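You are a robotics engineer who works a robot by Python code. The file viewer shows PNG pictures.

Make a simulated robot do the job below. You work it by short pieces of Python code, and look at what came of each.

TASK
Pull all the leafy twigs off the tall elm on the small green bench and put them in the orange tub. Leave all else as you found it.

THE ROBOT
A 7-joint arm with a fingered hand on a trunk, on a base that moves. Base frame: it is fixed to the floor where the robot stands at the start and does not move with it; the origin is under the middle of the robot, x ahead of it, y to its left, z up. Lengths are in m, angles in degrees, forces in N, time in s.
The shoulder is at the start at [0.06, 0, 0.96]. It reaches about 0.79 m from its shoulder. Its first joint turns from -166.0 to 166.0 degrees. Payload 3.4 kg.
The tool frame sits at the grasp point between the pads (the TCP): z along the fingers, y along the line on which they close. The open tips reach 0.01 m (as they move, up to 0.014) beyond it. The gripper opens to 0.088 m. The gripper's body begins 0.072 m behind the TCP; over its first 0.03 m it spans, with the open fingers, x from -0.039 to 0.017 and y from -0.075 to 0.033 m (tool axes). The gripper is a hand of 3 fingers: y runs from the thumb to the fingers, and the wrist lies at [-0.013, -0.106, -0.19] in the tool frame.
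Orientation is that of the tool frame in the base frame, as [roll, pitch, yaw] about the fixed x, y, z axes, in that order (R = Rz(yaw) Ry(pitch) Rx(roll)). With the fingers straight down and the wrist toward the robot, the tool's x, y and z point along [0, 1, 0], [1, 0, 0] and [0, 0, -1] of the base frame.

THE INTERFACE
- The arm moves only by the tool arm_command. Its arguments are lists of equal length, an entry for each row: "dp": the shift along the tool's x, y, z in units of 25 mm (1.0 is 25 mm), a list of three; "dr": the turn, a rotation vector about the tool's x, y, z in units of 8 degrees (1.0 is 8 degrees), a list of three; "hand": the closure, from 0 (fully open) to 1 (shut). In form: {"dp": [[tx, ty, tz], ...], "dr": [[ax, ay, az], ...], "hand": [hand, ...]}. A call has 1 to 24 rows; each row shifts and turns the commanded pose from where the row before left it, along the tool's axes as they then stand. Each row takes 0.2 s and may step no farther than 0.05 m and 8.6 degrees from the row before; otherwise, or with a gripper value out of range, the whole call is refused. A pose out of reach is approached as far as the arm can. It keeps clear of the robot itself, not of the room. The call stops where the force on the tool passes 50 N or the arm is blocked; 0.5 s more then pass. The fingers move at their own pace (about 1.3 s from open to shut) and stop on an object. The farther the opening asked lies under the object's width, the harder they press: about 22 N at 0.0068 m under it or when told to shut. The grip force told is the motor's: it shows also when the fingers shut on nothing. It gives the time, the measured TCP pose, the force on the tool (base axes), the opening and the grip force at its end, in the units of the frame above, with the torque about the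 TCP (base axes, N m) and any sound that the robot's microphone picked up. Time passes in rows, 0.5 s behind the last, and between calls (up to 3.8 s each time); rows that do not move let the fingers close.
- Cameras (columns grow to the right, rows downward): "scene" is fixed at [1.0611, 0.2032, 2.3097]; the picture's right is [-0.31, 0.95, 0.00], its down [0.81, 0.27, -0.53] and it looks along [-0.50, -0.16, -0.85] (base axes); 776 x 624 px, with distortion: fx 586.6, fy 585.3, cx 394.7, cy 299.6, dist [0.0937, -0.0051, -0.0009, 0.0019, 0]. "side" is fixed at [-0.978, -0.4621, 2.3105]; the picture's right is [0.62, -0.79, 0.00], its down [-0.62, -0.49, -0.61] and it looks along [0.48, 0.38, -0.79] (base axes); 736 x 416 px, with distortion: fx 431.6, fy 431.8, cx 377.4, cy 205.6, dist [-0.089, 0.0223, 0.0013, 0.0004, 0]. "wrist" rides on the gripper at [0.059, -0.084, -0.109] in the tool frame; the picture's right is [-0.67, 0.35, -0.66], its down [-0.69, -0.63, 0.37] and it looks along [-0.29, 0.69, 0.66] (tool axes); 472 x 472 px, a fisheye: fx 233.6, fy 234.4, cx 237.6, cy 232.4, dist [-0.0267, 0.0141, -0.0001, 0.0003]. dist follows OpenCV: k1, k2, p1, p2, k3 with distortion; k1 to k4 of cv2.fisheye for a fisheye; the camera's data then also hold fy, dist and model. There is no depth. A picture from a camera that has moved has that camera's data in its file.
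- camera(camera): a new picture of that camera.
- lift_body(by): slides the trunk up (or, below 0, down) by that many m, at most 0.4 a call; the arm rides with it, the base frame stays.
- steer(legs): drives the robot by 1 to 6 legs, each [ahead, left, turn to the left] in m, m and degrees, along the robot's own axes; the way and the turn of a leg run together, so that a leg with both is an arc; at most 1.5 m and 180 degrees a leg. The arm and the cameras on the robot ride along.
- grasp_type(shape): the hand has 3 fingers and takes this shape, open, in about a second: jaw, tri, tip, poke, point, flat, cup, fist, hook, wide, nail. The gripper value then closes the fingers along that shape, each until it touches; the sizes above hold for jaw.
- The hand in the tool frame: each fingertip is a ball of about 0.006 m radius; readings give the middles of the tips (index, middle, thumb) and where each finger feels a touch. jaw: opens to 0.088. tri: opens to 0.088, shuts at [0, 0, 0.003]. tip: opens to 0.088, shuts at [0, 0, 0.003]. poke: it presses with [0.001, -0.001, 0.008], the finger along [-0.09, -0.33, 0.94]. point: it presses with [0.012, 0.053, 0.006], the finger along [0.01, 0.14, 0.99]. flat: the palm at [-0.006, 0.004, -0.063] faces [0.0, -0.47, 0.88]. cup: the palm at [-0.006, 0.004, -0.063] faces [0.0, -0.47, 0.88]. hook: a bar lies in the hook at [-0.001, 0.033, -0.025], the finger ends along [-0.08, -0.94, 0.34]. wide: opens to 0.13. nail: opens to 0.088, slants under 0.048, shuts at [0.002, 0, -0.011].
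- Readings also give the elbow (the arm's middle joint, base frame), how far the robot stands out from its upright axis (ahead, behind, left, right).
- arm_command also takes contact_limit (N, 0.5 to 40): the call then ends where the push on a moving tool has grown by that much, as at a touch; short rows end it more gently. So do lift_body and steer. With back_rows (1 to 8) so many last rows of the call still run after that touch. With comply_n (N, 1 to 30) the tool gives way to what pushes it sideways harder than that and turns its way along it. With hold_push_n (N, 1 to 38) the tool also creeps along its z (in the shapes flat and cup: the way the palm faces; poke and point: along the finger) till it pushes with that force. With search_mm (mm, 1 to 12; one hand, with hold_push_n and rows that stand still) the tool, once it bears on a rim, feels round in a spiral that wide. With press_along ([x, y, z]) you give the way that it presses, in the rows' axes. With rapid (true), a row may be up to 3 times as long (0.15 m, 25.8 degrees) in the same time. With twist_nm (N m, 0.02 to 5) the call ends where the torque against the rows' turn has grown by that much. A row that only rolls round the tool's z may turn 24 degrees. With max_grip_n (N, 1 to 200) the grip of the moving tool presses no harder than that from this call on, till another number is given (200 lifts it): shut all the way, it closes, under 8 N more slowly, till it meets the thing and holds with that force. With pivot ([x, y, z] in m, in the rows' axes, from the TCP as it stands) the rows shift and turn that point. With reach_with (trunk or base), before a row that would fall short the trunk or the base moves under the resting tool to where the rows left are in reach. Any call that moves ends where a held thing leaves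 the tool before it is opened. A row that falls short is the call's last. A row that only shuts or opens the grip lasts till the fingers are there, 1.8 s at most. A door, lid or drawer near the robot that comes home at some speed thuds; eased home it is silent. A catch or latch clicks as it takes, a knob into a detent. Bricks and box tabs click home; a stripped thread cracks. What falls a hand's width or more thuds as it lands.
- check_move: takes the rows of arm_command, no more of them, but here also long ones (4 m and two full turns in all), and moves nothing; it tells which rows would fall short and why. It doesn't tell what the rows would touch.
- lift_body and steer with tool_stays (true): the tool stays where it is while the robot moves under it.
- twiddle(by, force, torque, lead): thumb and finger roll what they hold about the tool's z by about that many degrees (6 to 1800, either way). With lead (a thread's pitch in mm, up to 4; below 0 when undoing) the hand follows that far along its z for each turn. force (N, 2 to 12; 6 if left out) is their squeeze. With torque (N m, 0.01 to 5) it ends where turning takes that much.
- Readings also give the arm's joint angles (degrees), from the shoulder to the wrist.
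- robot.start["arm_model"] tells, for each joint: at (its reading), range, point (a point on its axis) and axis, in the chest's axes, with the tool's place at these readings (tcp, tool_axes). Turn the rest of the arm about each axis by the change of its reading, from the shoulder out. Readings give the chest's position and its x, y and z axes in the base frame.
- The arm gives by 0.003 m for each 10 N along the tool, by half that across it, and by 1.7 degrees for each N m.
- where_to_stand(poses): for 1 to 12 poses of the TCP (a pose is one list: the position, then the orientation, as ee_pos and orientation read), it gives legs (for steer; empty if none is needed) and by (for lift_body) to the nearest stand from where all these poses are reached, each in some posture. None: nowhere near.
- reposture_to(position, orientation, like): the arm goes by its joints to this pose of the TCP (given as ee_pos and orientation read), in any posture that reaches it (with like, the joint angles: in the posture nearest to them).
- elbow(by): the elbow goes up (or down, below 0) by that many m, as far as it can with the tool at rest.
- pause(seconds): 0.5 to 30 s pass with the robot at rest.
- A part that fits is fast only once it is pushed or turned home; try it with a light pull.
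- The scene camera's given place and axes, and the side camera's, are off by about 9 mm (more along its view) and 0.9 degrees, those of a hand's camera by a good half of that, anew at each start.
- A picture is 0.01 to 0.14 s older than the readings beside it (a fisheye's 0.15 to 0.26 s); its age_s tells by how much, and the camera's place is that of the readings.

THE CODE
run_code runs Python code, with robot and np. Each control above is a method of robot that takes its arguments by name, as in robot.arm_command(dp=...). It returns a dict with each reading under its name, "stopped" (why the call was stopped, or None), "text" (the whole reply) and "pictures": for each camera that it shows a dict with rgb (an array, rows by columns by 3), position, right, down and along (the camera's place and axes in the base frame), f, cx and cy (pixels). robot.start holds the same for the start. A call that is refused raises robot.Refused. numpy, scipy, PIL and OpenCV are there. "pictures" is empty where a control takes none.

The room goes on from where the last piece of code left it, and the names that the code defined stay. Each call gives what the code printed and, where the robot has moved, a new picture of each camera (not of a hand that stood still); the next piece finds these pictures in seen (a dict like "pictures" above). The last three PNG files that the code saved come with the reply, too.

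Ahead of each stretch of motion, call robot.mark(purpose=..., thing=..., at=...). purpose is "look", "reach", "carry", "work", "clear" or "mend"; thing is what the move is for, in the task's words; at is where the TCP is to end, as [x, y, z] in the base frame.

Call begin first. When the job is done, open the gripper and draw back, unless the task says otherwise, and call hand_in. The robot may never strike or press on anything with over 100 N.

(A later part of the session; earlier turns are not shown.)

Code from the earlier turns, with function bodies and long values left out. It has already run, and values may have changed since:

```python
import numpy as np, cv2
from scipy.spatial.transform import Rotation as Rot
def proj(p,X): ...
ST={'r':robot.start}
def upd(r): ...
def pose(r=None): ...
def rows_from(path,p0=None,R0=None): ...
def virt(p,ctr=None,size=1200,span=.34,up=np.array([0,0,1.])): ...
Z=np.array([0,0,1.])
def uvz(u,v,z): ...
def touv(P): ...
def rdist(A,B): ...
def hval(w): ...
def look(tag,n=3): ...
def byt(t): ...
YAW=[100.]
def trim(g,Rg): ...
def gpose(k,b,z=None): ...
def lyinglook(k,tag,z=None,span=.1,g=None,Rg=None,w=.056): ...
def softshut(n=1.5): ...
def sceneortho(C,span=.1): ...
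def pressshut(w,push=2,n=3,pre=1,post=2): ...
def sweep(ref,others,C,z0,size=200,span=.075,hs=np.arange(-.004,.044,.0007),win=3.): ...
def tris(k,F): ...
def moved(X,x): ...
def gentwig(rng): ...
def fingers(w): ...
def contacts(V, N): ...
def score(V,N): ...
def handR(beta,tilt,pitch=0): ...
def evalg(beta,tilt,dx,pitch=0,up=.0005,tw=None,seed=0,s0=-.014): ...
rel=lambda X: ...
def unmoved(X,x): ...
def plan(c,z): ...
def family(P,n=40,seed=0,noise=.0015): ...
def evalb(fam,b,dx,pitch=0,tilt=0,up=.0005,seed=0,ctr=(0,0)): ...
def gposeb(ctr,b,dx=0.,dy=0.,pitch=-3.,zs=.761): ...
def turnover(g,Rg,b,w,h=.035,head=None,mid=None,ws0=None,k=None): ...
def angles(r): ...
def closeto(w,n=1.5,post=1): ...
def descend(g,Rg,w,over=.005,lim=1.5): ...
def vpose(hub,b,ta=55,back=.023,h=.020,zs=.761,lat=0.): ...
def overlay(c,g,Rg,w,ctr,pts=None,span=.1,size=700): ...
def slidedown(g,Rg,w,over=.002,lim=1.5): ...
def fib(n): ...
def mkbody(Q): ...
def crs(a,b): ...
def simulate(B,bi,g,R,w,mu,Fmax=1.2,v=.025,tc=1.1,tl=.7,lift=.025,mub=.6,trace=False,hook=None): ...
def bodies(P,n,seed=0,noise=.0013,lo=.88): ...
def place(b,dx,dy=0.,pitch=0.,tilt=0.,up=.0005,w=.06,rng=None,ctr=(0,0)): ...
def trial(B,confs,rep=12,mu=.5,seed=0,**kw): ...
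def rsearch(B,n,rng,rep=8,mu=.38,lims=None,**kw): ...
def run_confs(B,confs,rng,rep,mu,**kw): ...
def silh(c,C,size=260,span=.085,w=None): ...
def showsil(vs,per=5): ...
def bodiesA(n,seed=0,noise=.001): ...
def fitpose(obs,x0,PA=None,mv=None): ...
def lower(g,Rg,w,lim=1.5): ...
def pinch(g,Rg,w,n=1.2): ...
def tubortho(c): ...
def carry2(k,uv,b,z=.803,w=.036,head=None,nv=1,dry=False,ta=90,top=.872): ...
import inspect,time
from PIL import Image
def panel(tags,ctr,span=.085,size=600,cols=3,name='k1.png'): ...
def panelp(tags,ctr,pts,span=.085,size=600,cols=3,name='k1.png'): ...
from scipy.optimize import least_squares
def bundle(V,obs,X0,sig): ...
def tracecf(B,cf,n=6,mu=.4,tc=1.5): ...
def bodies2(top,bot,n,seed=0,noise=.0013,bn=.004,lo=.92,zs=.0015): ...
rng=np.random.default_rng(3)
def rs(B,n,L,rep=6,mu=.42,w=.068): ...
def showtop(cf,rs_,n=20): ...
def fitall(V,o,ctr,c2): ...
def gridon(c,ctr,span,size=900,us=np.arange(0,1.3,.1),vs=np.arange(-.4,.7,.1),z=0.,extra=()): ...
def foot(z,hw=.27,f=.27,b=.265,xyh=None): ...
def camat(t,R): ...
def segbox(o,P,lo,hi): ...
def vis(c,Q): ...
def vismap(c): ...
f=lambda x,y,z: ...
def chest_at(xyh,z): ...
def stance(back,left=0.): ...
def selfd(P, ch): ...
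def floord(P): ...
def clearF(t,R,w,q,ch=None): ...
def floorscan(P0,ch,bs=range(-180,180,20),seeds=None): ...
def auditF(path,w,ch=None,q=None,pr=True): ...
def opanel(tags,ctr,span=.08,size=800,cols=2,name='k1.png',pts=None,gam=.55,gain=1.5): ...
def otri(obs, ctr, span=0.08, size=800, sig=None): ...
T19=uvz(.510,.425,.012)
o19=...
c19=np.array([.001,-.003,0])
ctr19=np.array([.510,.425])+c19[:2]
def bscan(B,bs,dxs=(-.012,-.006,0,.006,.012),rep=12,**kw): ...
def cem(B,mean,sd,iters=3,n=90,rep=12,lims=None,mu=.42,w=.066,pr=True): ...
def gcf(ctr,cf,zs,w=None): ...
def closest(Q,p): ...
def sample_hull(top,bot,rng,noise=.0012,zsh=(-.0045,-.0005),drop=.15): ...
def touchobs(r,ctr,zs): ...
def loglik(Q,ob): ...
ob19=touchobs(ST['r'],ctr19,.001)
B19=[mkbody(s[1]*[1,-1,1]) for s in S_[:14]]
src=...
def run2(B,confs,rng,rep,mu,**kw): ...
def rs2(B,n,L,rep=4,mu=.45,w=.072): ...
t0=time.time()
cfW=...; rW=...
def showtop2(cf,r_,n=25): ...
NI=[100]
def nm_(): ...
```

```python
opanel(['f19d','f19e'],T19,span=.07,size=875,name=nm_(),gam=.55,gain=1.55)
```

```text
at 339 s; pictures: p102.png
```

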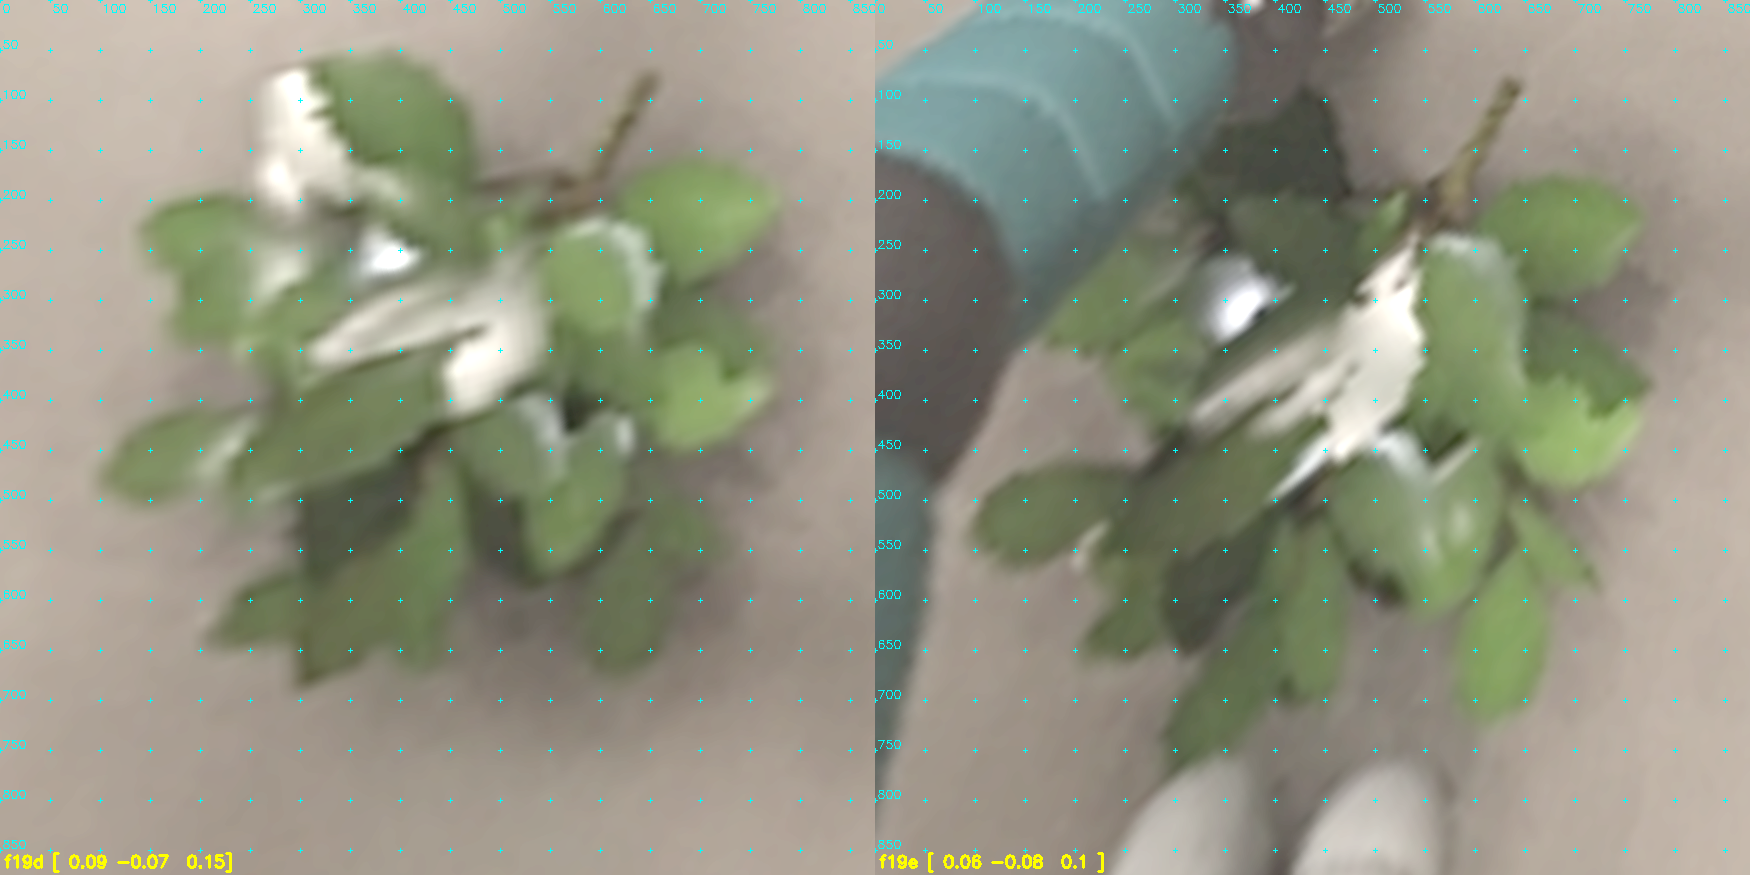

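```python
cv=lambda x,y,s=7:(400+(x-437.5)*.8,400+(y-437.5)*.8,s)
o19['f19e']=dict(stalk=cv(641,80),hub=cv(578,195),F=cv(768,220),F2=cv(700,177,15),E=cv(765,420),E2=cv(778,385),D=cv(727,590),C=cv(610,725),B=cv(435,705),B2=cv(290,778),A=cv(205,662),H2=cv(92,540),top=cv(228,555,12),mid=cv(555,615),G3=cv(430,88,15),dark2=cv(520,603),top2=cv(200,568))
o19['f19d'].update(E2=cv(768,350,15),dark2=cv(530,587),top2=cv(232,520),D=cv(722,545,12)); o19['f19c'].update(E2=(668,325,12),dark2=(475,552),top2=(255,425))
P19w=otri(o19,T19,sig={'f19e':15})
```

```text
A [-19.4  18.6  10.8] {'f19c': [0, -1], 'f19d': [2, -1], 'f19b': [-1, 3], 'f19e': [-2, 1]}
B [-0.5 19.3 13.3] {'f19c': [7, 0], 'f19d': [1, 2], 'f19e': [-14, -2]}
B2 [-3.4 14.3 23.3] {'f19c': [2, -1], 'f19d': [-4, 5], 'f19e': [2, -3]}
C [15.5 18.8 15.3] {'f19c': [0, -1], 'f19d': [2, 5], 'f19b': [-4, -5], 'f19e': [-1, -2]}
D [23.3 11.  12.4] {'f19c': [2, -1], 'f19d': [3, 14], 'f19e': [-3, -2]}
E [27.7 -3.9 14.5] {'f19c': [-2, 2], 'f19d': [-2, -1], 'f19b': [1, -3], 'f19e': [4, 0]}
E2 [28.5 -7.5 15.6] {'f19c': [2, 0], 'f19d': [4, 0], 'f19e': [-2, 0]}
F [ 26.1 -16.7   9.6] {'f19c': [0, 1], 'f19d': [-1, 2], 'f19b': [2, -2], 'f19e': [1, -2]}
F2 [ 21.3 -20.4  10.2] {'f19c': [-2, 0], 'f19d': [1, 0], 'f19e': [6, 0]}
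G [-12.  -27.9   9.7] {'f19c': [0, -1], 'f19d': [1, 1], 'f19b': [-4, 1]}
G2 [-17.3 -26.2   6.6] {'f19c': [-1, 0], 'f19d': [1, 0]}
G3 [ -3.3 -24.1   5. ] {'f19c': [-2, 0], 'f19d': [0, -1], 'f19e': [10, 8]}
H [-29.1 -12.8   5.4] {'f19c': [0, -1], 'f19d': [-2, -2], 'f19b': [5, 7]}
H2 [-20.3   0.4  20.2] {'f19c': [1, 1], 'f19d': [0, -1], 'f19e': [0, 0]}
dark2 [ 6.2 14.7  9.7] {'f19c': [-5, -1], 'f19d': [1, 1], 'f19e': [4, -1]}
hub [  9.1 -16.6   6.6] {'f19c': [2, 0], 'f19d': [-2, -2], 'f19b': [-2, 1], 'f19e': [1, 1]}
mid [11.5  9.2 16.9] {'f19c': [3, 1], 'f19d': [2, -2], 'f19e': [-6, 1]}
stalk [ 13.2 -25.3   4.4] {'f19c': [4, 1], 'f19d': [-1, 0], 'f19b': [-1, -3], 'f19e': [-2, 0]}
top [-8.3 -0.8 23. ] {'f19c': [-1, 0], 'f19d': [1, -1], 'f19e': [0, 2]}
top2 [-10.5   2.8  20.2] {'f19c': [-6, 0], 'f19d': [-2, -4], 'f19e': [20, 4]}
{'f19c': [-2.0, 3.0], 'f19d': [-0.0, -12.0], 'f19b': [4.0, 2.0], 'f19e': [-3.0, 6.0]}
at 339 s; pictures: none, as the robot has not moved
```

```python
top19=np.array([touv(X)-[.510,.425,0] for X in P19w.values()]+[(.006,-.006,.021),(.016,-.008,.019)])
bot19=np.array([(.011,-.021,0),(-.024,-.012,0),(.004,.010,0),(-.010,.006,0)])
S_=[loglik(sample_hull(top19-c19,bot19-c19,rng,noise=.0007,zsh=(-.0065,-.0035),drop=.15),ob19) for i in range(1500)]; S_.sort(key=lambda x:x[0]); print([round(float(s[0]),1) for s in S_[:48:3]],S_[750][0])
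B19=[mkbody(s[1]*[1,-1,1]) for s in S_[:48:3]]
t0=time.time()
for b0 in (-12,165,-115):
    print('start',b0); cem(B19,dict(b=b0,dx=.002,pitch=-1,up=.0004,tilt=0),dict(b=12,dx=.004,pitch=3,up=.0008,tilt=12),3,n=70,rep=10,mu=.45,lims=dict(up=(.0002,.01))); print(time.time()-t0)
```

```text
[0.6, 1.1, 1.5, 1.6, 1.7, 1.7, 2.0, 2.1, 2.2, 2.3, 2.4, 2.5, 2.6, 2.6, 2.8, 2.8] 15.180998446998464
start -12
0 mean 0.12 elite 0.40 {'b': (-18.1, 9.7), 'dx': (2.8, 3.2), 'pitch': (-1.9, 2.1), 'up': (0.4, 0.4), 'tilt': (0.1, 8.7)}
1 mean 0.21 elite 0.50 {'b': (-14.9, 7.1), 'dx': (3.6, 2.1), 'pitch': (-2.0, 1.6), 'up': (0.4, 0.3), 'tilt': (3.4, 7.1)}
2 mean 0.33 elite 0.63 {'b': (-17.5, 4.5), 'dx': (3.3, 1.6), 'pitch': (-2.3, 1.4), 'up': (0.5, 0.3), 'tilt': (2.4, 5.0)}
check [0.5972]
44.58264899253845
start 165
0 mean 0.14 elite 0.42 {'b': (167.7, 8.9), 'dx': (4.5, 2.8), 'pitch': (0.5, 2.4), 'up': (0.6, 0.5), 'tilt': (5.0, 11.7)}
1 mean 0.31 elite 0.64 {'b': (165.6, 7.8), 'dx': (4.4, 1.9), 'pitch': (0.2, 1.7), 'up': (0.6, 0.5), 'tilt': (7.9, 9.1)}
2 mean 0.46 elite 0.79 {'b': (163.1, 4.6), 'dx': (4.4, 1.5), 'pitch': (0.2, 1.1), 'up': (0.6, 0.4), 'tilt': (8.7, 7.8)}
check [0.8194]
85.89623379707336
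start -115
0 mean 0.16 elite 0.46 {'b': (-115.8, 9.9), 'dx': (1.0, 3.2), 'pitch': (0.0, 1.8), 'up': (0.4, 0.5), 'tilt': (-3.1, 9.0)}
1 mean 0.29 elite 0.59 {'b': (-114.5, 6.8), 'dx': (0.8, 2.4), 'pitch': (0.0, 1.3), 'up': (0.5, 0.4), 'tilt': (-5.2, 5.7)}
2 mean 0.41 elite 0.66 {'b': (-113.2, 6.0), 'dx': (0.6, 2.0), 'pitch': (0.2, 1.1), 'up': (0.5, 0.3), 'tilt': (-5.1, 4.8)}
check [0.6528]
135.86371302604675
at 339 s; pictures: none, as the robot has not moved
```

```python
CMD={}
def regrip(g,Rg,w,wc,hop=.002,n=1.2,dry=False):
    t,R=pose(); rv=Rot.from_matrix(R.T@Rg).as_rotvec(); m=max(2,int(np.ceil(np.degrees(np.linalg.norm(rv))/8)))
    path=[(t+Z*hop*.6,R)]+[(t+(g-t)*s+Z*hop,R@Rot.from_rotvec(rv*s).as_matrix()) for s in np.arange(1,m+1)/m]+[(g,Rg)]
    dp,dr=rows_from(path); dp=[[0,0,0]]+list(dp); dr=[[0,0,0]]+list(dr)
    cm=robot.check_move(dp=dp,dr=dr,hand=[hval(w)]*len(dp)); 
    if dry or 'every row is in reach' not in cm['text']: print(cm['text']); return None
    robot.mark(purpose='mend',thing='fallen leafy twig',at=g.tolist())
    r=upd(robot.arm_command(dp=dp,dr=dr,hand=[hval(w)]*len(dp),max_grip_n=20)); print('err',((pose()[0]-g)@Rg*1000).round(1),'deg %.1f'%rdist(pose()[1],Rg),r.get('touch'),r['wrist_force'],np.round(r['joint angles']))
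    return r
cf19=dict(b=-113.,dx=.0006,dy=0.,pitch=0.,tilt=-4.,up=.0005,w=.066)
g,Rg=gcf(ctr19+[.0007,0],cf19,.001); print(touv(g).round(4))
print([round(float(closest(s[1],np.r_[np.array([np.cos(np.radians(-113)),np.sin(np.radians(-113))])*.039,.0065])[0])*1000-6,1) for s in S_[:8]])
r=regrip(g,Rg,.066,.04)
if r:
    YAW[0]=32.9+113; c=look('f19g',3); im,v=overlay(c,*pose(),r['grip_width'],T19,list(P19w.values()),span=.11,size=800); Image.fromarray(im).save(nm_())
```

```text
[0.5123 0.4218 0.0114]
[4.3, 4.1, 4.0, 4.1, 4.6, 3.2, 3.9, 3.6]
err [-0.1 -0.4 -1.1] deg 0.5 None [0.5, 0.3, 1.4] [-50. 109. -47.  56. -64. -70.  32.]
at 342 s; pictures: scene, wrist, side, p103.png
```

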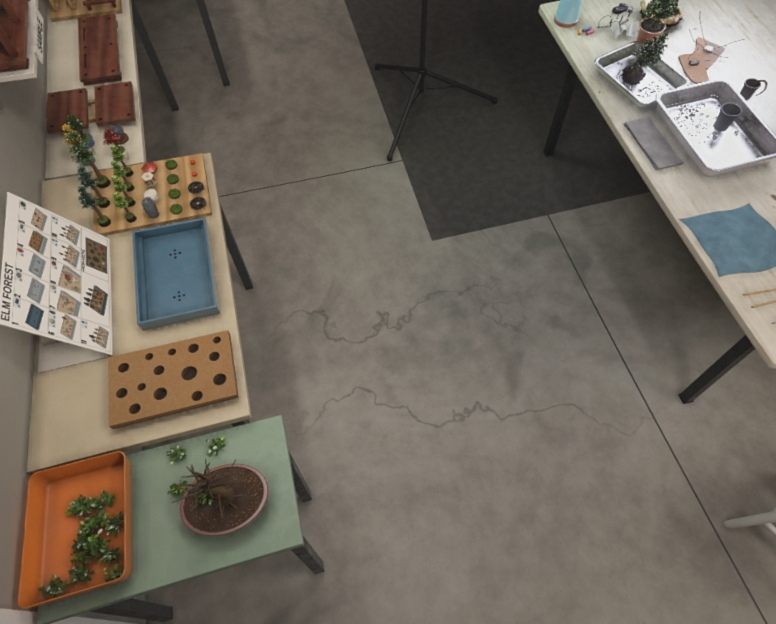

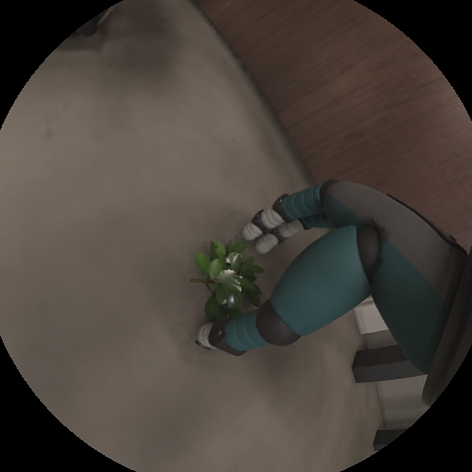

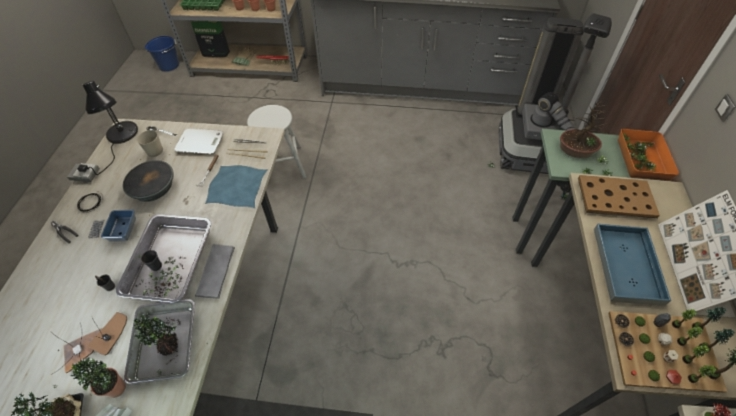

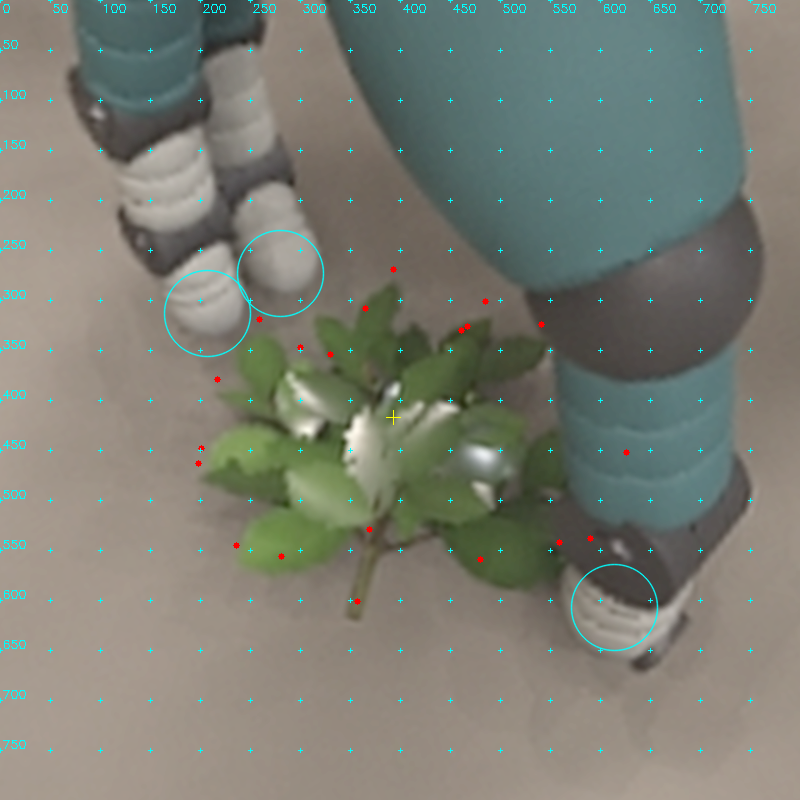

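```python
r=upd(robot.arm_command(dp=[[0,0,.0013/.025],[0,0,0],[0,0,0],[0,0,0]],dr=[[0,0,0]]*4,hand=[hval(.06)]+[hval(.041)]*3,max_grip_n=1.2)); a=angles(r); print(r['fingertips'],r['t'],r['wrist_force'])
c=look('f19h',3); im,v=overlay(c,*pose(),r['grip_width'],T19,list(P19w.values()),span=.11,size=800); Image.fromarray(im).save(nm_())
```

```text
w 0.0406 grip 0.8 F [0.06, -0.05, 0.01] z 0.0118
   index None
   middle None
   thumb None
[[0.0051, 0.026, 0.005], [-0.0085, 0.0254, 0.0039], [-0.0004, -0.0271, 0.0033]] 343.8 [0.1, 1.1, 0.4]
at 344 s; pictures: scene, wrist, side, p104.png
```

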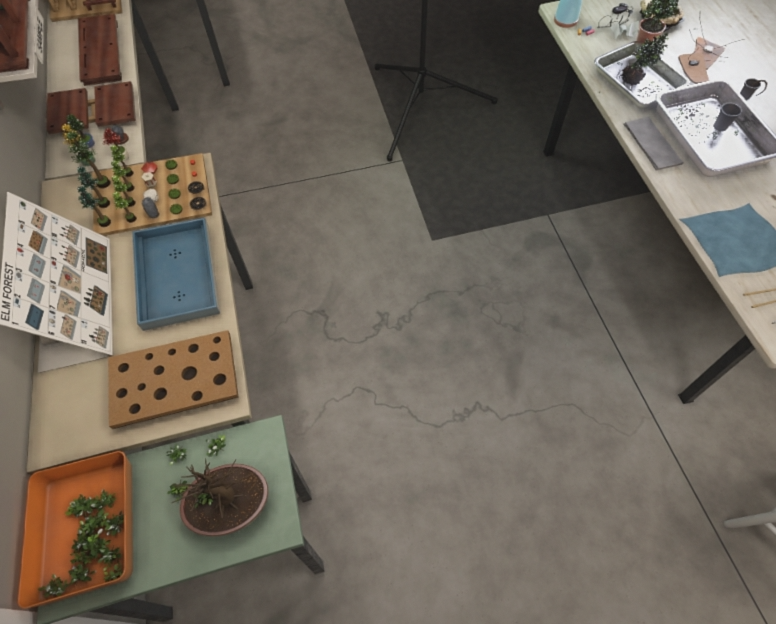

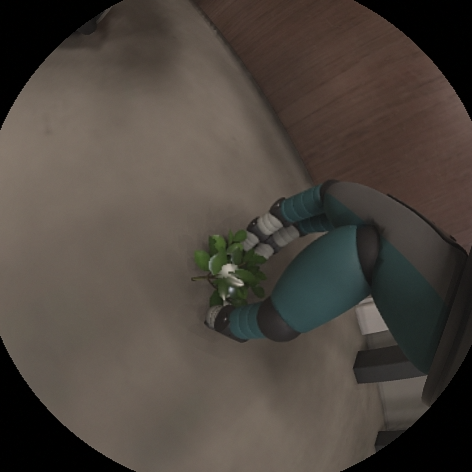

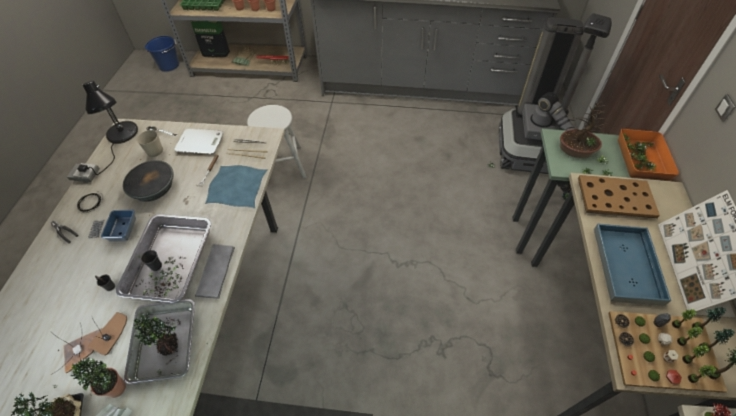

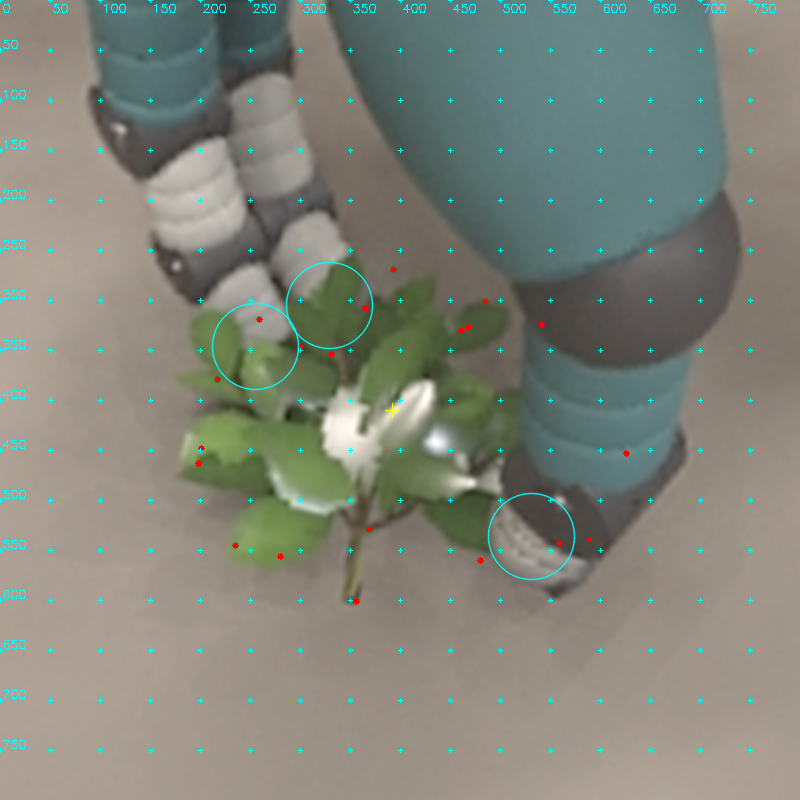

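```python
def probe(wc,tag,ctr,pts=None,n=1.2,rows=2):
    r=upd(robot.arm_command(dp=[[0,0,0]]*rows,dr=[[0,0,0]]*rows,hand=[hval(wc) if wc>0 else 1.]*rows,max_grip_n=n)); a=angles(r); print(r['fingertips'],r['t'])
    c=look(tag,3); im,v=overlay(c,*pose(),r['grip_width'],ctr,pts,span=.11,size=800); Image.fromarray(im).save(nm_()); return r
r=probe(.034,'f19i',T19,list(P19w.values()))
```

```text
w 0.0354 grip 1.0 F [0.05, 0.03, 0.43] z 0.0118
   index None
   middle None
   thumb {'p': [-0.6, -21.6, 6.9], 'lat': -8, 'down': 44}
[[0.0047, 0.024, 0.0041], [-0.0094, 0.023, 0.004], [0.0, -0.0254, 0.0032]] 344.8
at 345 s; pictures: scene, wrist, side, p105.png
```

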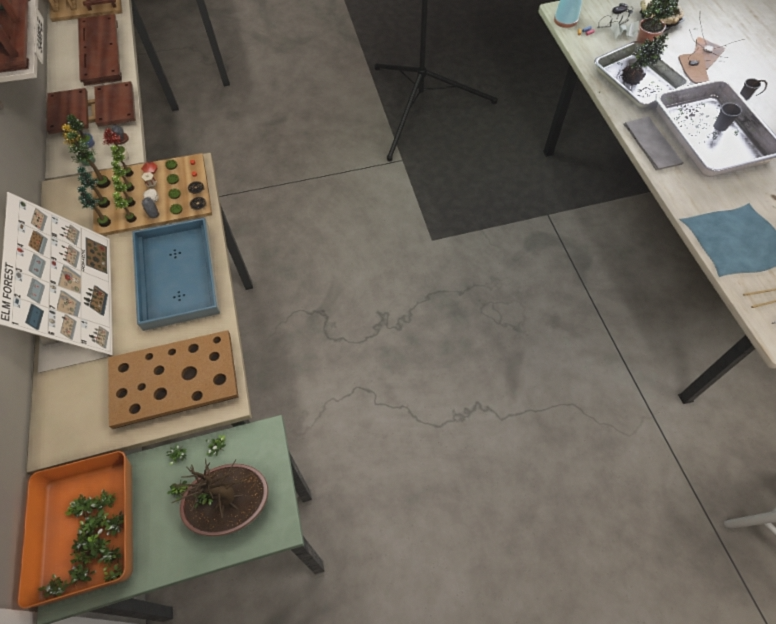

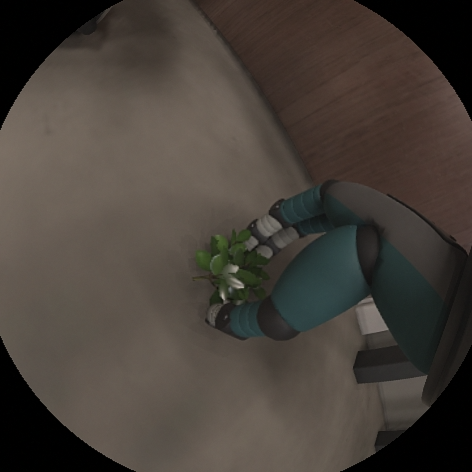

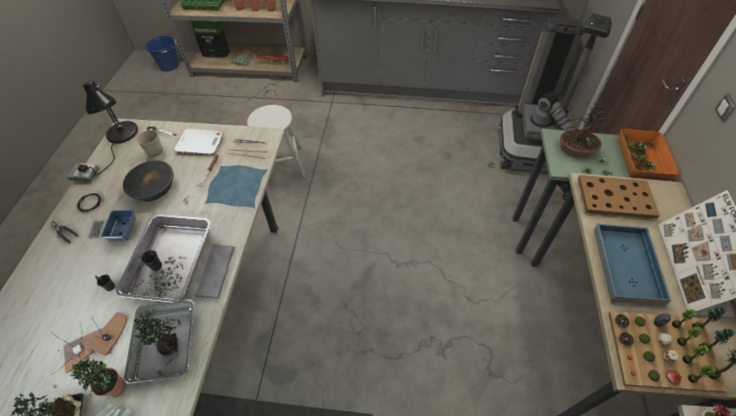

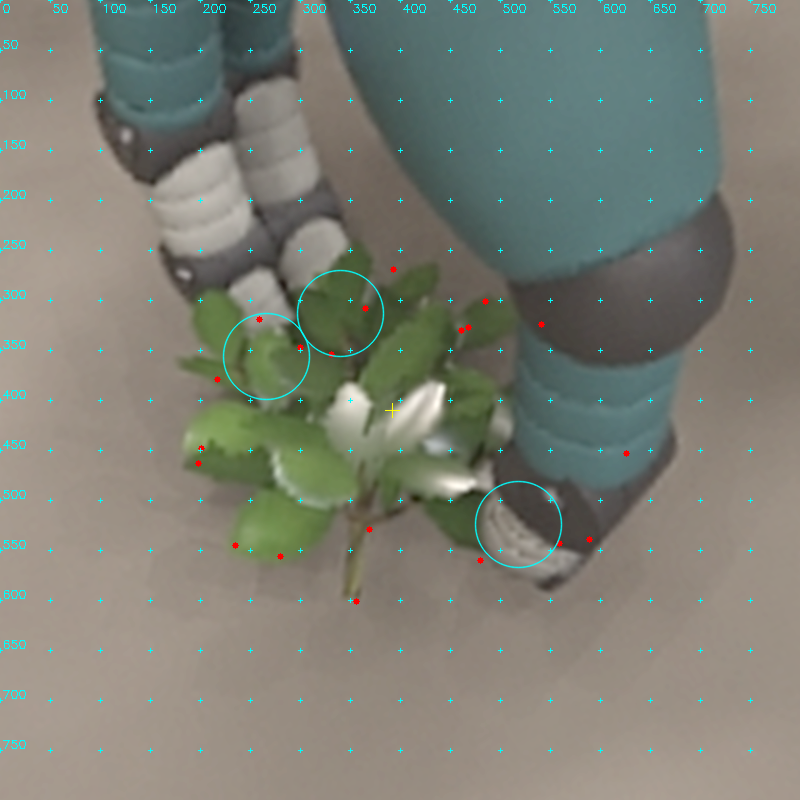

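```python
def fitp(tag,ob,P,ctr,span=.11,size=800,base=None):
    v=virt(byt(tag),ctr,size,span); N=list(ob); X=np.array([P[n_] for n_ in N]); U=np.array([ob[n_] for n_ in N],float); c0=X.mean(0)
    def mv(x,X): return Rot.from_rotvec(x[:3]).apply(X-c0)+c0+x[3:]
    st=P['stalk']
    def f(x): return np.r_[((proj(v,mv(x,X))-U)/5).ravel(),x[:2]/(.25 if base else .01),(mv(x,st[None])[0,2]-st[2]+(base if base else .003))/.0007]
    s=least_squares(f,np.zeros(6),x_scale=[.01]*3+[.001]*3); print(tag,'rot',np.degrees(s.x[:3]).round(1),'shift',(s.x[3:]*1000).round(1),'res',(s.fun[:2*len(N)]*5).round().astype(int))
    Rm=Rot.from_rotvec(s.x[:3]).as_matrix(); return Rm,c0,s.x[3:]
og=dict(stalk=(354,620),hub=(378,540),F=(235,552),E2=(200,475),D=(218,395),C=(250,335),B=(320,317),B2=(397,283),H2=(550,343))
oh=dict(stalk=(352,603),hub=(360,520),F=(232,540),E2=(183,470),D=(177,378),C=(205,310),B2=(355,255),H2=(512,312))
oi=dict(stalk=(351,598),hub=(365,517),F=(233,538),E2=(183,465),D=(177,358),C=(210,290),B2=(362,238),H2=(517,302))
Tg=fitp('f19g',og,P19w,T19); Th=fitp('f19h',oh,P19w,T19,base=.003); Ti=fitp('f19i',oi,P19w,T19,base=.003)
def intw(T,X): Rm,c0,s=T; Y=(X-c0-s)@Rm+c0; return ((touv(Y)-[.510,.425,.003])*1000).round(1)
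t,R=pose(); F=np.array(ST['r']['fingertips'])@R.T+t; print('probe i tips',intw(Ti,F).tolist(),'touch',intw(Ti,R@np.array(ST['r']['touch'][2])+t))
F=np.array([[0.0051, 0.026, 0.004], [-0.0085, 0.0254, 0.0039], [-0.0004, -0.0271, 0.0033]])@R.T+t; print('probe h tips',intw(Th,F).tolist())
print('probe f tips',[((p+c19)*1000+[0,0,1]).round(1).tolist() for p,_ in ob19])
print({n_:((touv(X)-[.510,.425,.003])*1000).round().astype(int).tolist() for n_,X in P19w.items()})
```

```text
f19g rot [ 0.1 -0.7  2. ] shift [ 0.6  0.3 -2.4] res [  5  -7  -9   1   3   8  -1   5  -5  -1   3  -1  37   4 -11   0 -18  -7]
f19h rot [-3.5 -7.8  9.7] shift [3.2 0.3 0.3] res [  0  -7  -5   3  -1  11   3   1   3  -4  10  -2  -1   2 -10  -1]
f19i rot [ -9.  -10.5   9.1] shift [2.5 0.7 2.5] res [  1  -6 -10  -1  -1   9   5   2   4  -1   7  -2   0   2  -6  -2]
probe i tips [[8.7, 15.4, -2.6], [-5.2, 18.1, -1.5], [-7.5, -29.7, 10.2]] touch [ -7.5 -26.8   5.8]
probe h tips [[9.1, 18.1, 1.5], [-4.1, 20.8, 3.1], [-8.2, -31.7, 10.3]]
probe f tips [[6.2, 22.5, 7.9], [-8.0, 22.8, 7.9], [2.1, -31.9, 7.4]]
{'A': [-19, 19, 8], 'B': [-1, 19, 10], 'B2': [-3, 14, 20], 'C': [15, 19, 12], 'D': [23, 11, 9], 'E': [28, -4, 11], 'E2': [28, -7, 13], 'F': [26, -17, 7], 'F2': [21, -20, 7], 'G': [-12, -28, 7], 'G2': [-17, -26, 4], 'G3': [-3, -24, 2], 'H': [-29, -13, 2], 'H2': [-20, 0, 17], 'dark2': [6, 15, 7], 'hub': [9, -17, 4], 'mid': [12, 9, 14], 'stalk': [13, -25, 1], 'top': [-8, -1, 20], 'top2': [-11, 3, 17]}
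at 345 s; pictures: none, as the robot has not moved
```

```python
names19=list(P19w)
def fam19(n,seed):
    rg_=np.random.default_rng(seed); out=[]
    for i in range(n):
        T=top19.copy()+rg_.normal(size=top19.shape)*.0007; T[:,2]+=rg_.normal()*.0007-.0037; T[names19.index('A'),2]-=rg_.uniform(0,.004); T[names19.index('F2'),2]-=rg_.uniform(0,.004); T[:,2]=np.maximum(T[:,2],0)
        out.append(mkbody((np.vstack([T,bot19+np.c_[rg_.normal(size=(4,2))*.003,np.zeros(4)]])-c19)*[1,-1,1]))
    return out
B19=fam19(14,1); t0=time.time()
cf19=cem(B19,dict(b=-103,dx=-.003,pitch=-3,up=.0004,tilt=0),dict(b=10,dx=.004,pitch=2,up=.0003,tilt=8),4,n=80,rep=12,mu=.45,lims=dict(up=(.0002,.01))); print(time.time()-t0)
```

```text
0 mean 0.30 elite 0.80 {'b': (-105.2, 6.4), 'dx': (0.1, 2.5), 'pitch': (-2.2, 1.3), 'up': (0.4, 0.2), 'tilt': (-0.4, 7.0)}
1 mean 0.63 elite 0.89 {'b': (-106.6, 5.4), 'dx': (0.9, 1.9), 'pitch': (-1.4, 1.0), 'up': (0.4, 0.2), 'tilt': (1.9, 6.3)}
2 mean 0.78 elite 0.94 {'b': (-107.7, 3.7), 'dx': (1.1, 1.4), 'pitch': (-0.9, 0.9), 'up': (0.4, 0.2), 'tilt': (3.0, 4.5)}
3 mean 0.83 elite 0.95 {'b': (-108.5, 3.8), 'dx': (1.5, 1.1), 'pitch': (-1.1, 0.9), 'up': (0.5, 0.2), 'tilt': (3.2, 4.0)}
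check [0.9583]
111.15923357009888
at 345 s; pictures: none, as the robot has not moved
```

```python
cf19=dict(b=-113.,dx=.001,dy=0.,pitch=-3.,tilt=2.,up=.0008,w=.058)
g,Rg=gcf(ctr19+[.002,.001],cf19,.001); print(touv(g).round(4),touv(pose()[0]))
t,R=pose(); dp,dr=rows_from([(t,R),(t+(g-t)*.5+Z*.0005,R@Rot.from_rotvec(Rot.from_matrix(R.T@Rg).as_rotvec()*.5).as_matrix()),(g,Rg)])
robot.mark(purpose='mend',thing='fallen leafy twig',at=g.tolist())
r=upd(robot.arm_command(dp=dp,dr=dr,hand=[hval(.058)]*3,max_grip_n=20)); print('err',((pose()[0]-g)@Rg*1000).round(1),np.degrees(Rot.from_matrix(Rg.T@pose()[1]).as_rotvec()).round(1),r.get('touch'),r['wrist_force'],r['fingertips'])
c=look('f19j',3); im,v=overlay(c,*pose(),r['grip_width'],T19,list(P19w.values()),span=.11,size=800); Image.fromarray(im).save(nm_())
```

```text
[0.5139 0.4226 0.013 ] [0.5115 0.4235 0.0118]
err [-0.  -0.2  1.2] [-0.1  0.  -0.1] None [-0.4, 0.1, 0.3] [[0.0049, 0.0337, 0.0041], [-0.0089, 0.0344, 0.0038], [-0.0002, -0.0343, 0.0026]]
at 346 s; pictures: scene, wrist, side, p106.png
```

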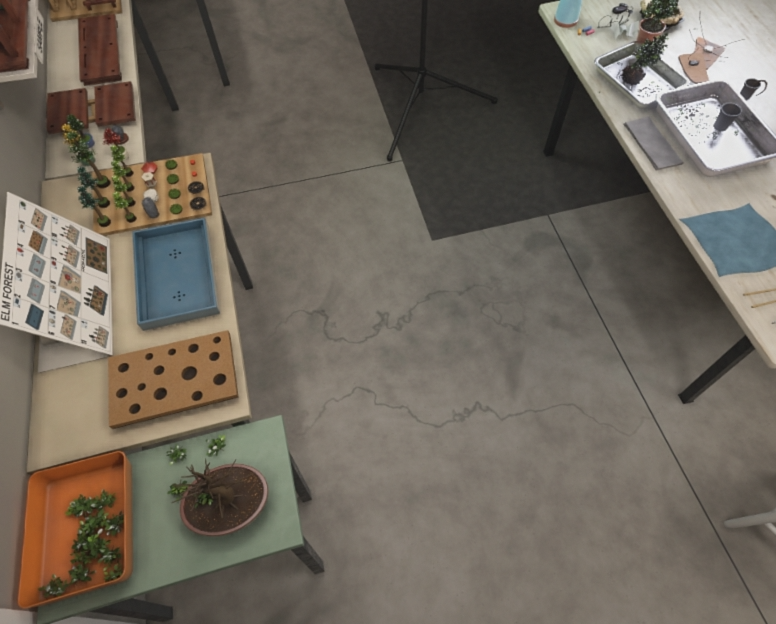

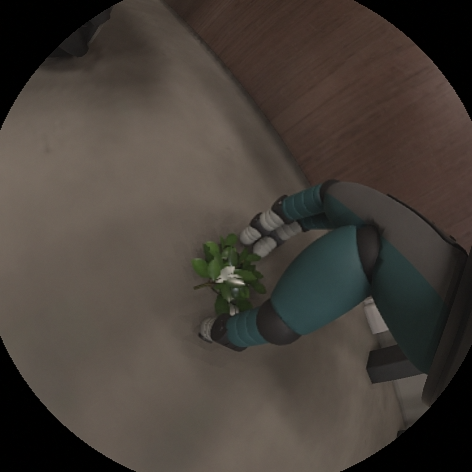

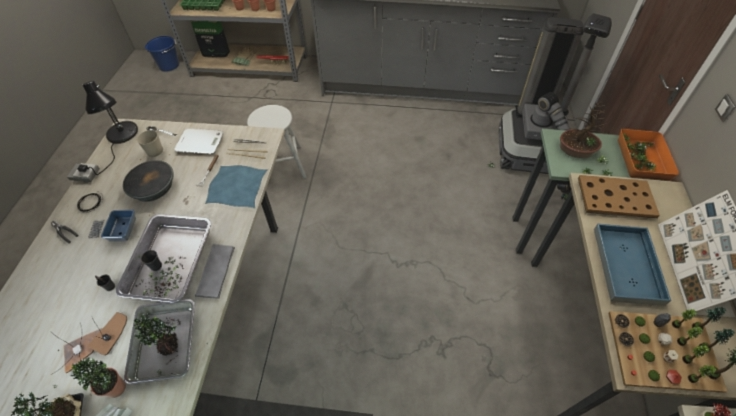

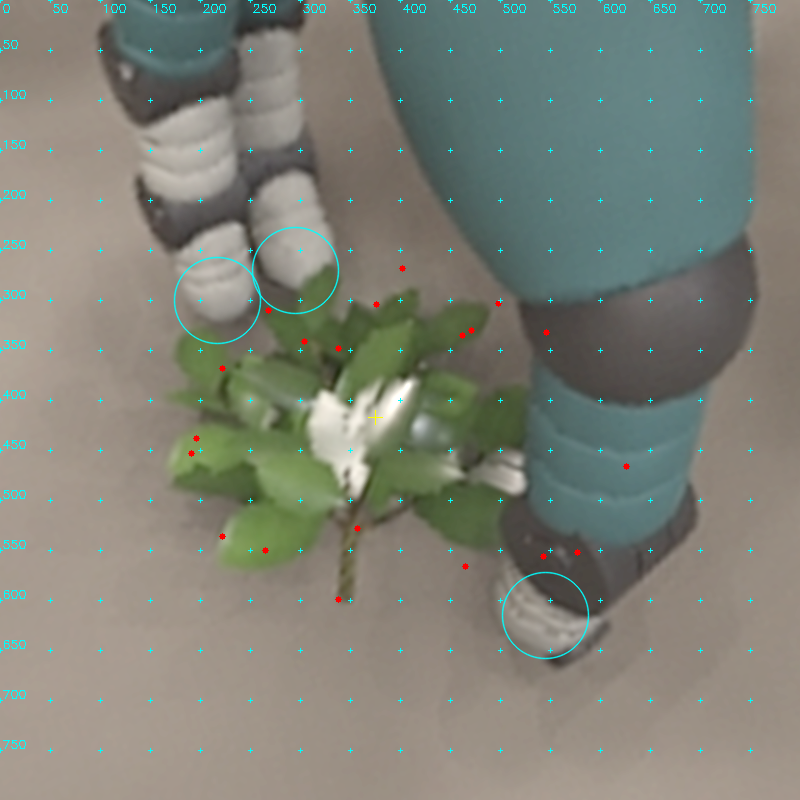

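```python
def fitplanar(tag,ob,P,ctr,c2,dz=-.0024,span=.11,size=800):
    v=virt(byt(tag),ctr,size,span); N=list(ob); X=np.array([touv(P[n_])-[c2[0],c2[1],0] for n_ in N]); U=np.array([ob[n_] for n_ in N],float)
    def mv(x): c_,s_=np.cos(x[0]),np.sin(x[0]); return np.array([uvz(c2[0]+x[1]+c_*p[0]-s_*p[1],c2[1]+x[2]+s_*p[0]+c_*p[1],p[2]+dz) for p in X])
    s=least_squares(lambda x:((proj(v,mv(x))-U)/5).ravel(),np.zeros(3),x_scale=[.01,.001,.001],loss='soft_l1'); print(tag,'turn %.1f'%np.degrees(s.x[0]),'shift',(s.x[1:]*1000).round(1),'res',(s.fun*5).round().astype(int)); return np.degrees(s.x[0]),np.array(c2)+s.x[1:]
oj=dict(stalk=(345,603),hub=(352,525),F=(217,548),E2=(170,485),D=(167,395),C=(190,330),B=(272,300),B2=(333,263),A=(412,290),H2=(488,312),top=(412,320))
fitplanar('f19g',og,P19w,T19,ctr19); dth,cn=fitplanar('f19j',oj,P19w,T19,ctr19)
cf=dict(b=-108.+dth,dx=.0012,dy=0.,pitch=-3.,tilt=2.,up=.0004,w=.058); g,Rg=gcf(cn,cf,.001); print(cf['b'],touv(g).round(4),touv(pose()[0]).round(4),((g-pose()[0])@pose()[1]*1000).round(1))
```

```text
f19g turn 0.3 shift [ 0.2 -0.1] res [  2  -6  -9   2   1   6   0   2   1  -3  11  -2  46   5  -4   1 -11  -4]
f19j turn -14.6 shift [5.1 4.7] res [-1 -8 -8 -1  3  9  1 -2  2  1 11  1 30  8 -4  6  2 -1 -9 -5 -5  2]
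-122.61804726415949 [0.5171 0.426  0.0126] [0.5139 0.4225 0.0118] [ 1.5  4.5 -0.5]
at 346 s; pictures: none, as the robot has not moved
```

```python
g[2]=pose()[0][2]; t,R=pose(); rv=Rot.from_matrix(R.T@Rg).as_rotvec()
dp,dr=rows_from([(t+(g-t)*s,R@Rot.from_rotvec(rv*s).as_matrix()) for s in (.6,1.,1.,1.)]); cm=robot.check_move(dp=dp,dr=dr,hand=[hval(.058)]*4); print(cm['text'])
if 'every row is in reach' in cm['text']:
    robot.mark(purpose='mend',thing='fallen leafy twig',at=g.tolist())
    r=upd(robot.arm_command(dp=dp[:2],dr=dr[:2],hand=[hval(.058)]*2)); YAW[0]=32.9-cf['b']; e=(pose()[0]-g)@Rg; print('err',(e*1000).round(1),np.degrees(Rot.from_matrix(Rg.T@pose()[1]).as_rotvec()).round(1),r.get('touch'),r['joint angles'])
    if abs(e[2])>.0005: r=upd(robot.arm_command(dp=[[0,0,-e[2]/.025]],dr=[[0,0,0]],hand=[hval(.054)])); print('z',pose()[0][2])
    r=probe(.041,'f19k',T19,None)
```

```text
every row is in reach
fingertips at the last pose, as now bent (base frame): [[1.323, -0.361, 0.009], [1.318, -0.375, 0.009], [1.258, -0.337, 0.007]]
err [ 0.8 -1.2 -1. ] [ 0.1 -0.1  0.2] None [-39.2, 116.6, -52.9, 32.4, -73.2, -75.7, 43.0]
z 0.0109
w 0.0466 grip 1.2 F [-0.6, 0.97, 4.76] z 0.0108
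   index None
   middle None
   thumb {'p': [0.3, -36.8, 8.9], 'lat': -6, 'down': 55}
[[0.0056, 0.0262, 0.003], [-0.0089, 0.0259, 0.0037], [0.0008, -0.0327, 0.0029]] 349.6
at 350 s; pictures: scene, wrist, side, p107.png
```

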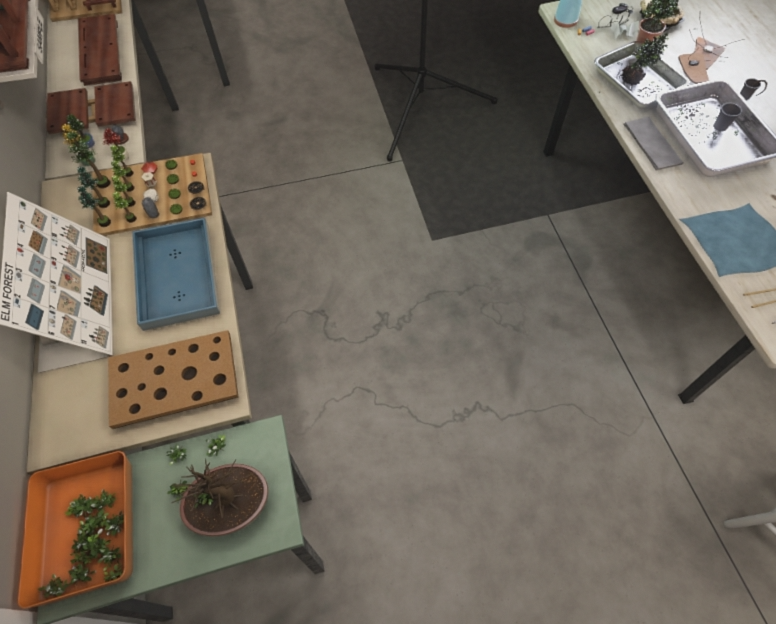

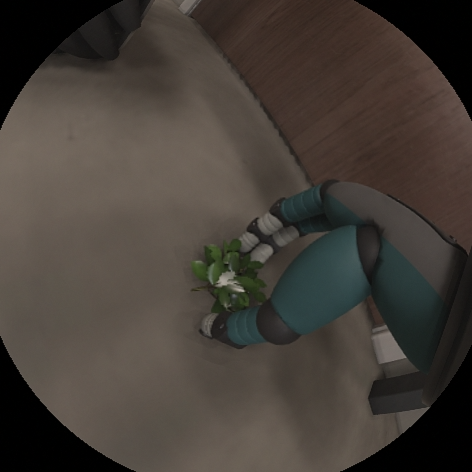

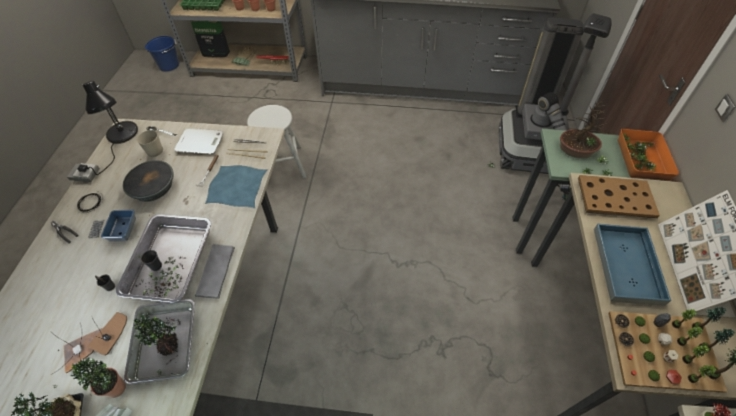

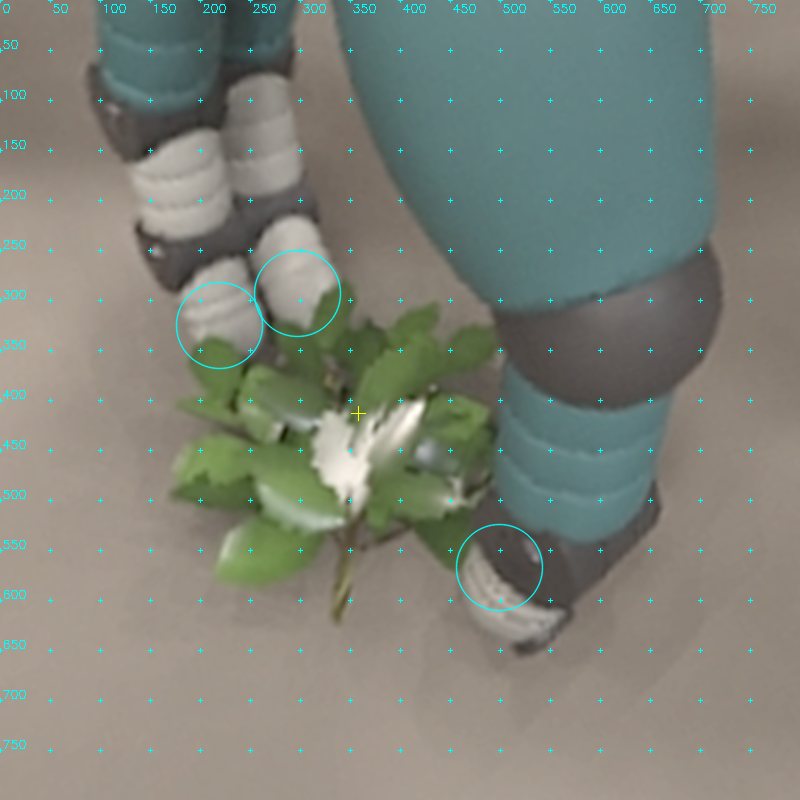

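```python
r=upd(robot.arm_command(dp=[[0,0,-.0017/.025],[0,0,0],[0,0,0]],dr=[[0,0,0]]*3,hand=[hval(.041)]*3,max_grip_n=1.2)); a=angles(r); print(r['fingertips'],r['t'])
c=look('f19l',3); im,v=overlay(c,*pose(),r['grip_width'],T19,None,span=.11,size=800); Image.fromarray(im).save(nm_())
```

```text
w 0.0447 grip 1.3 F [0.02, 0.21, 0.4] z 0.0110
   index None
   middle None
   thumb None
[[0.0056, 0.0262, 0.003], [-0.0089, 0.0259, 0.0037], [0.0005, -0.0314, 0.003]] 350.3
at 350 s; pictures: scene, wrist, side, p108.png
```

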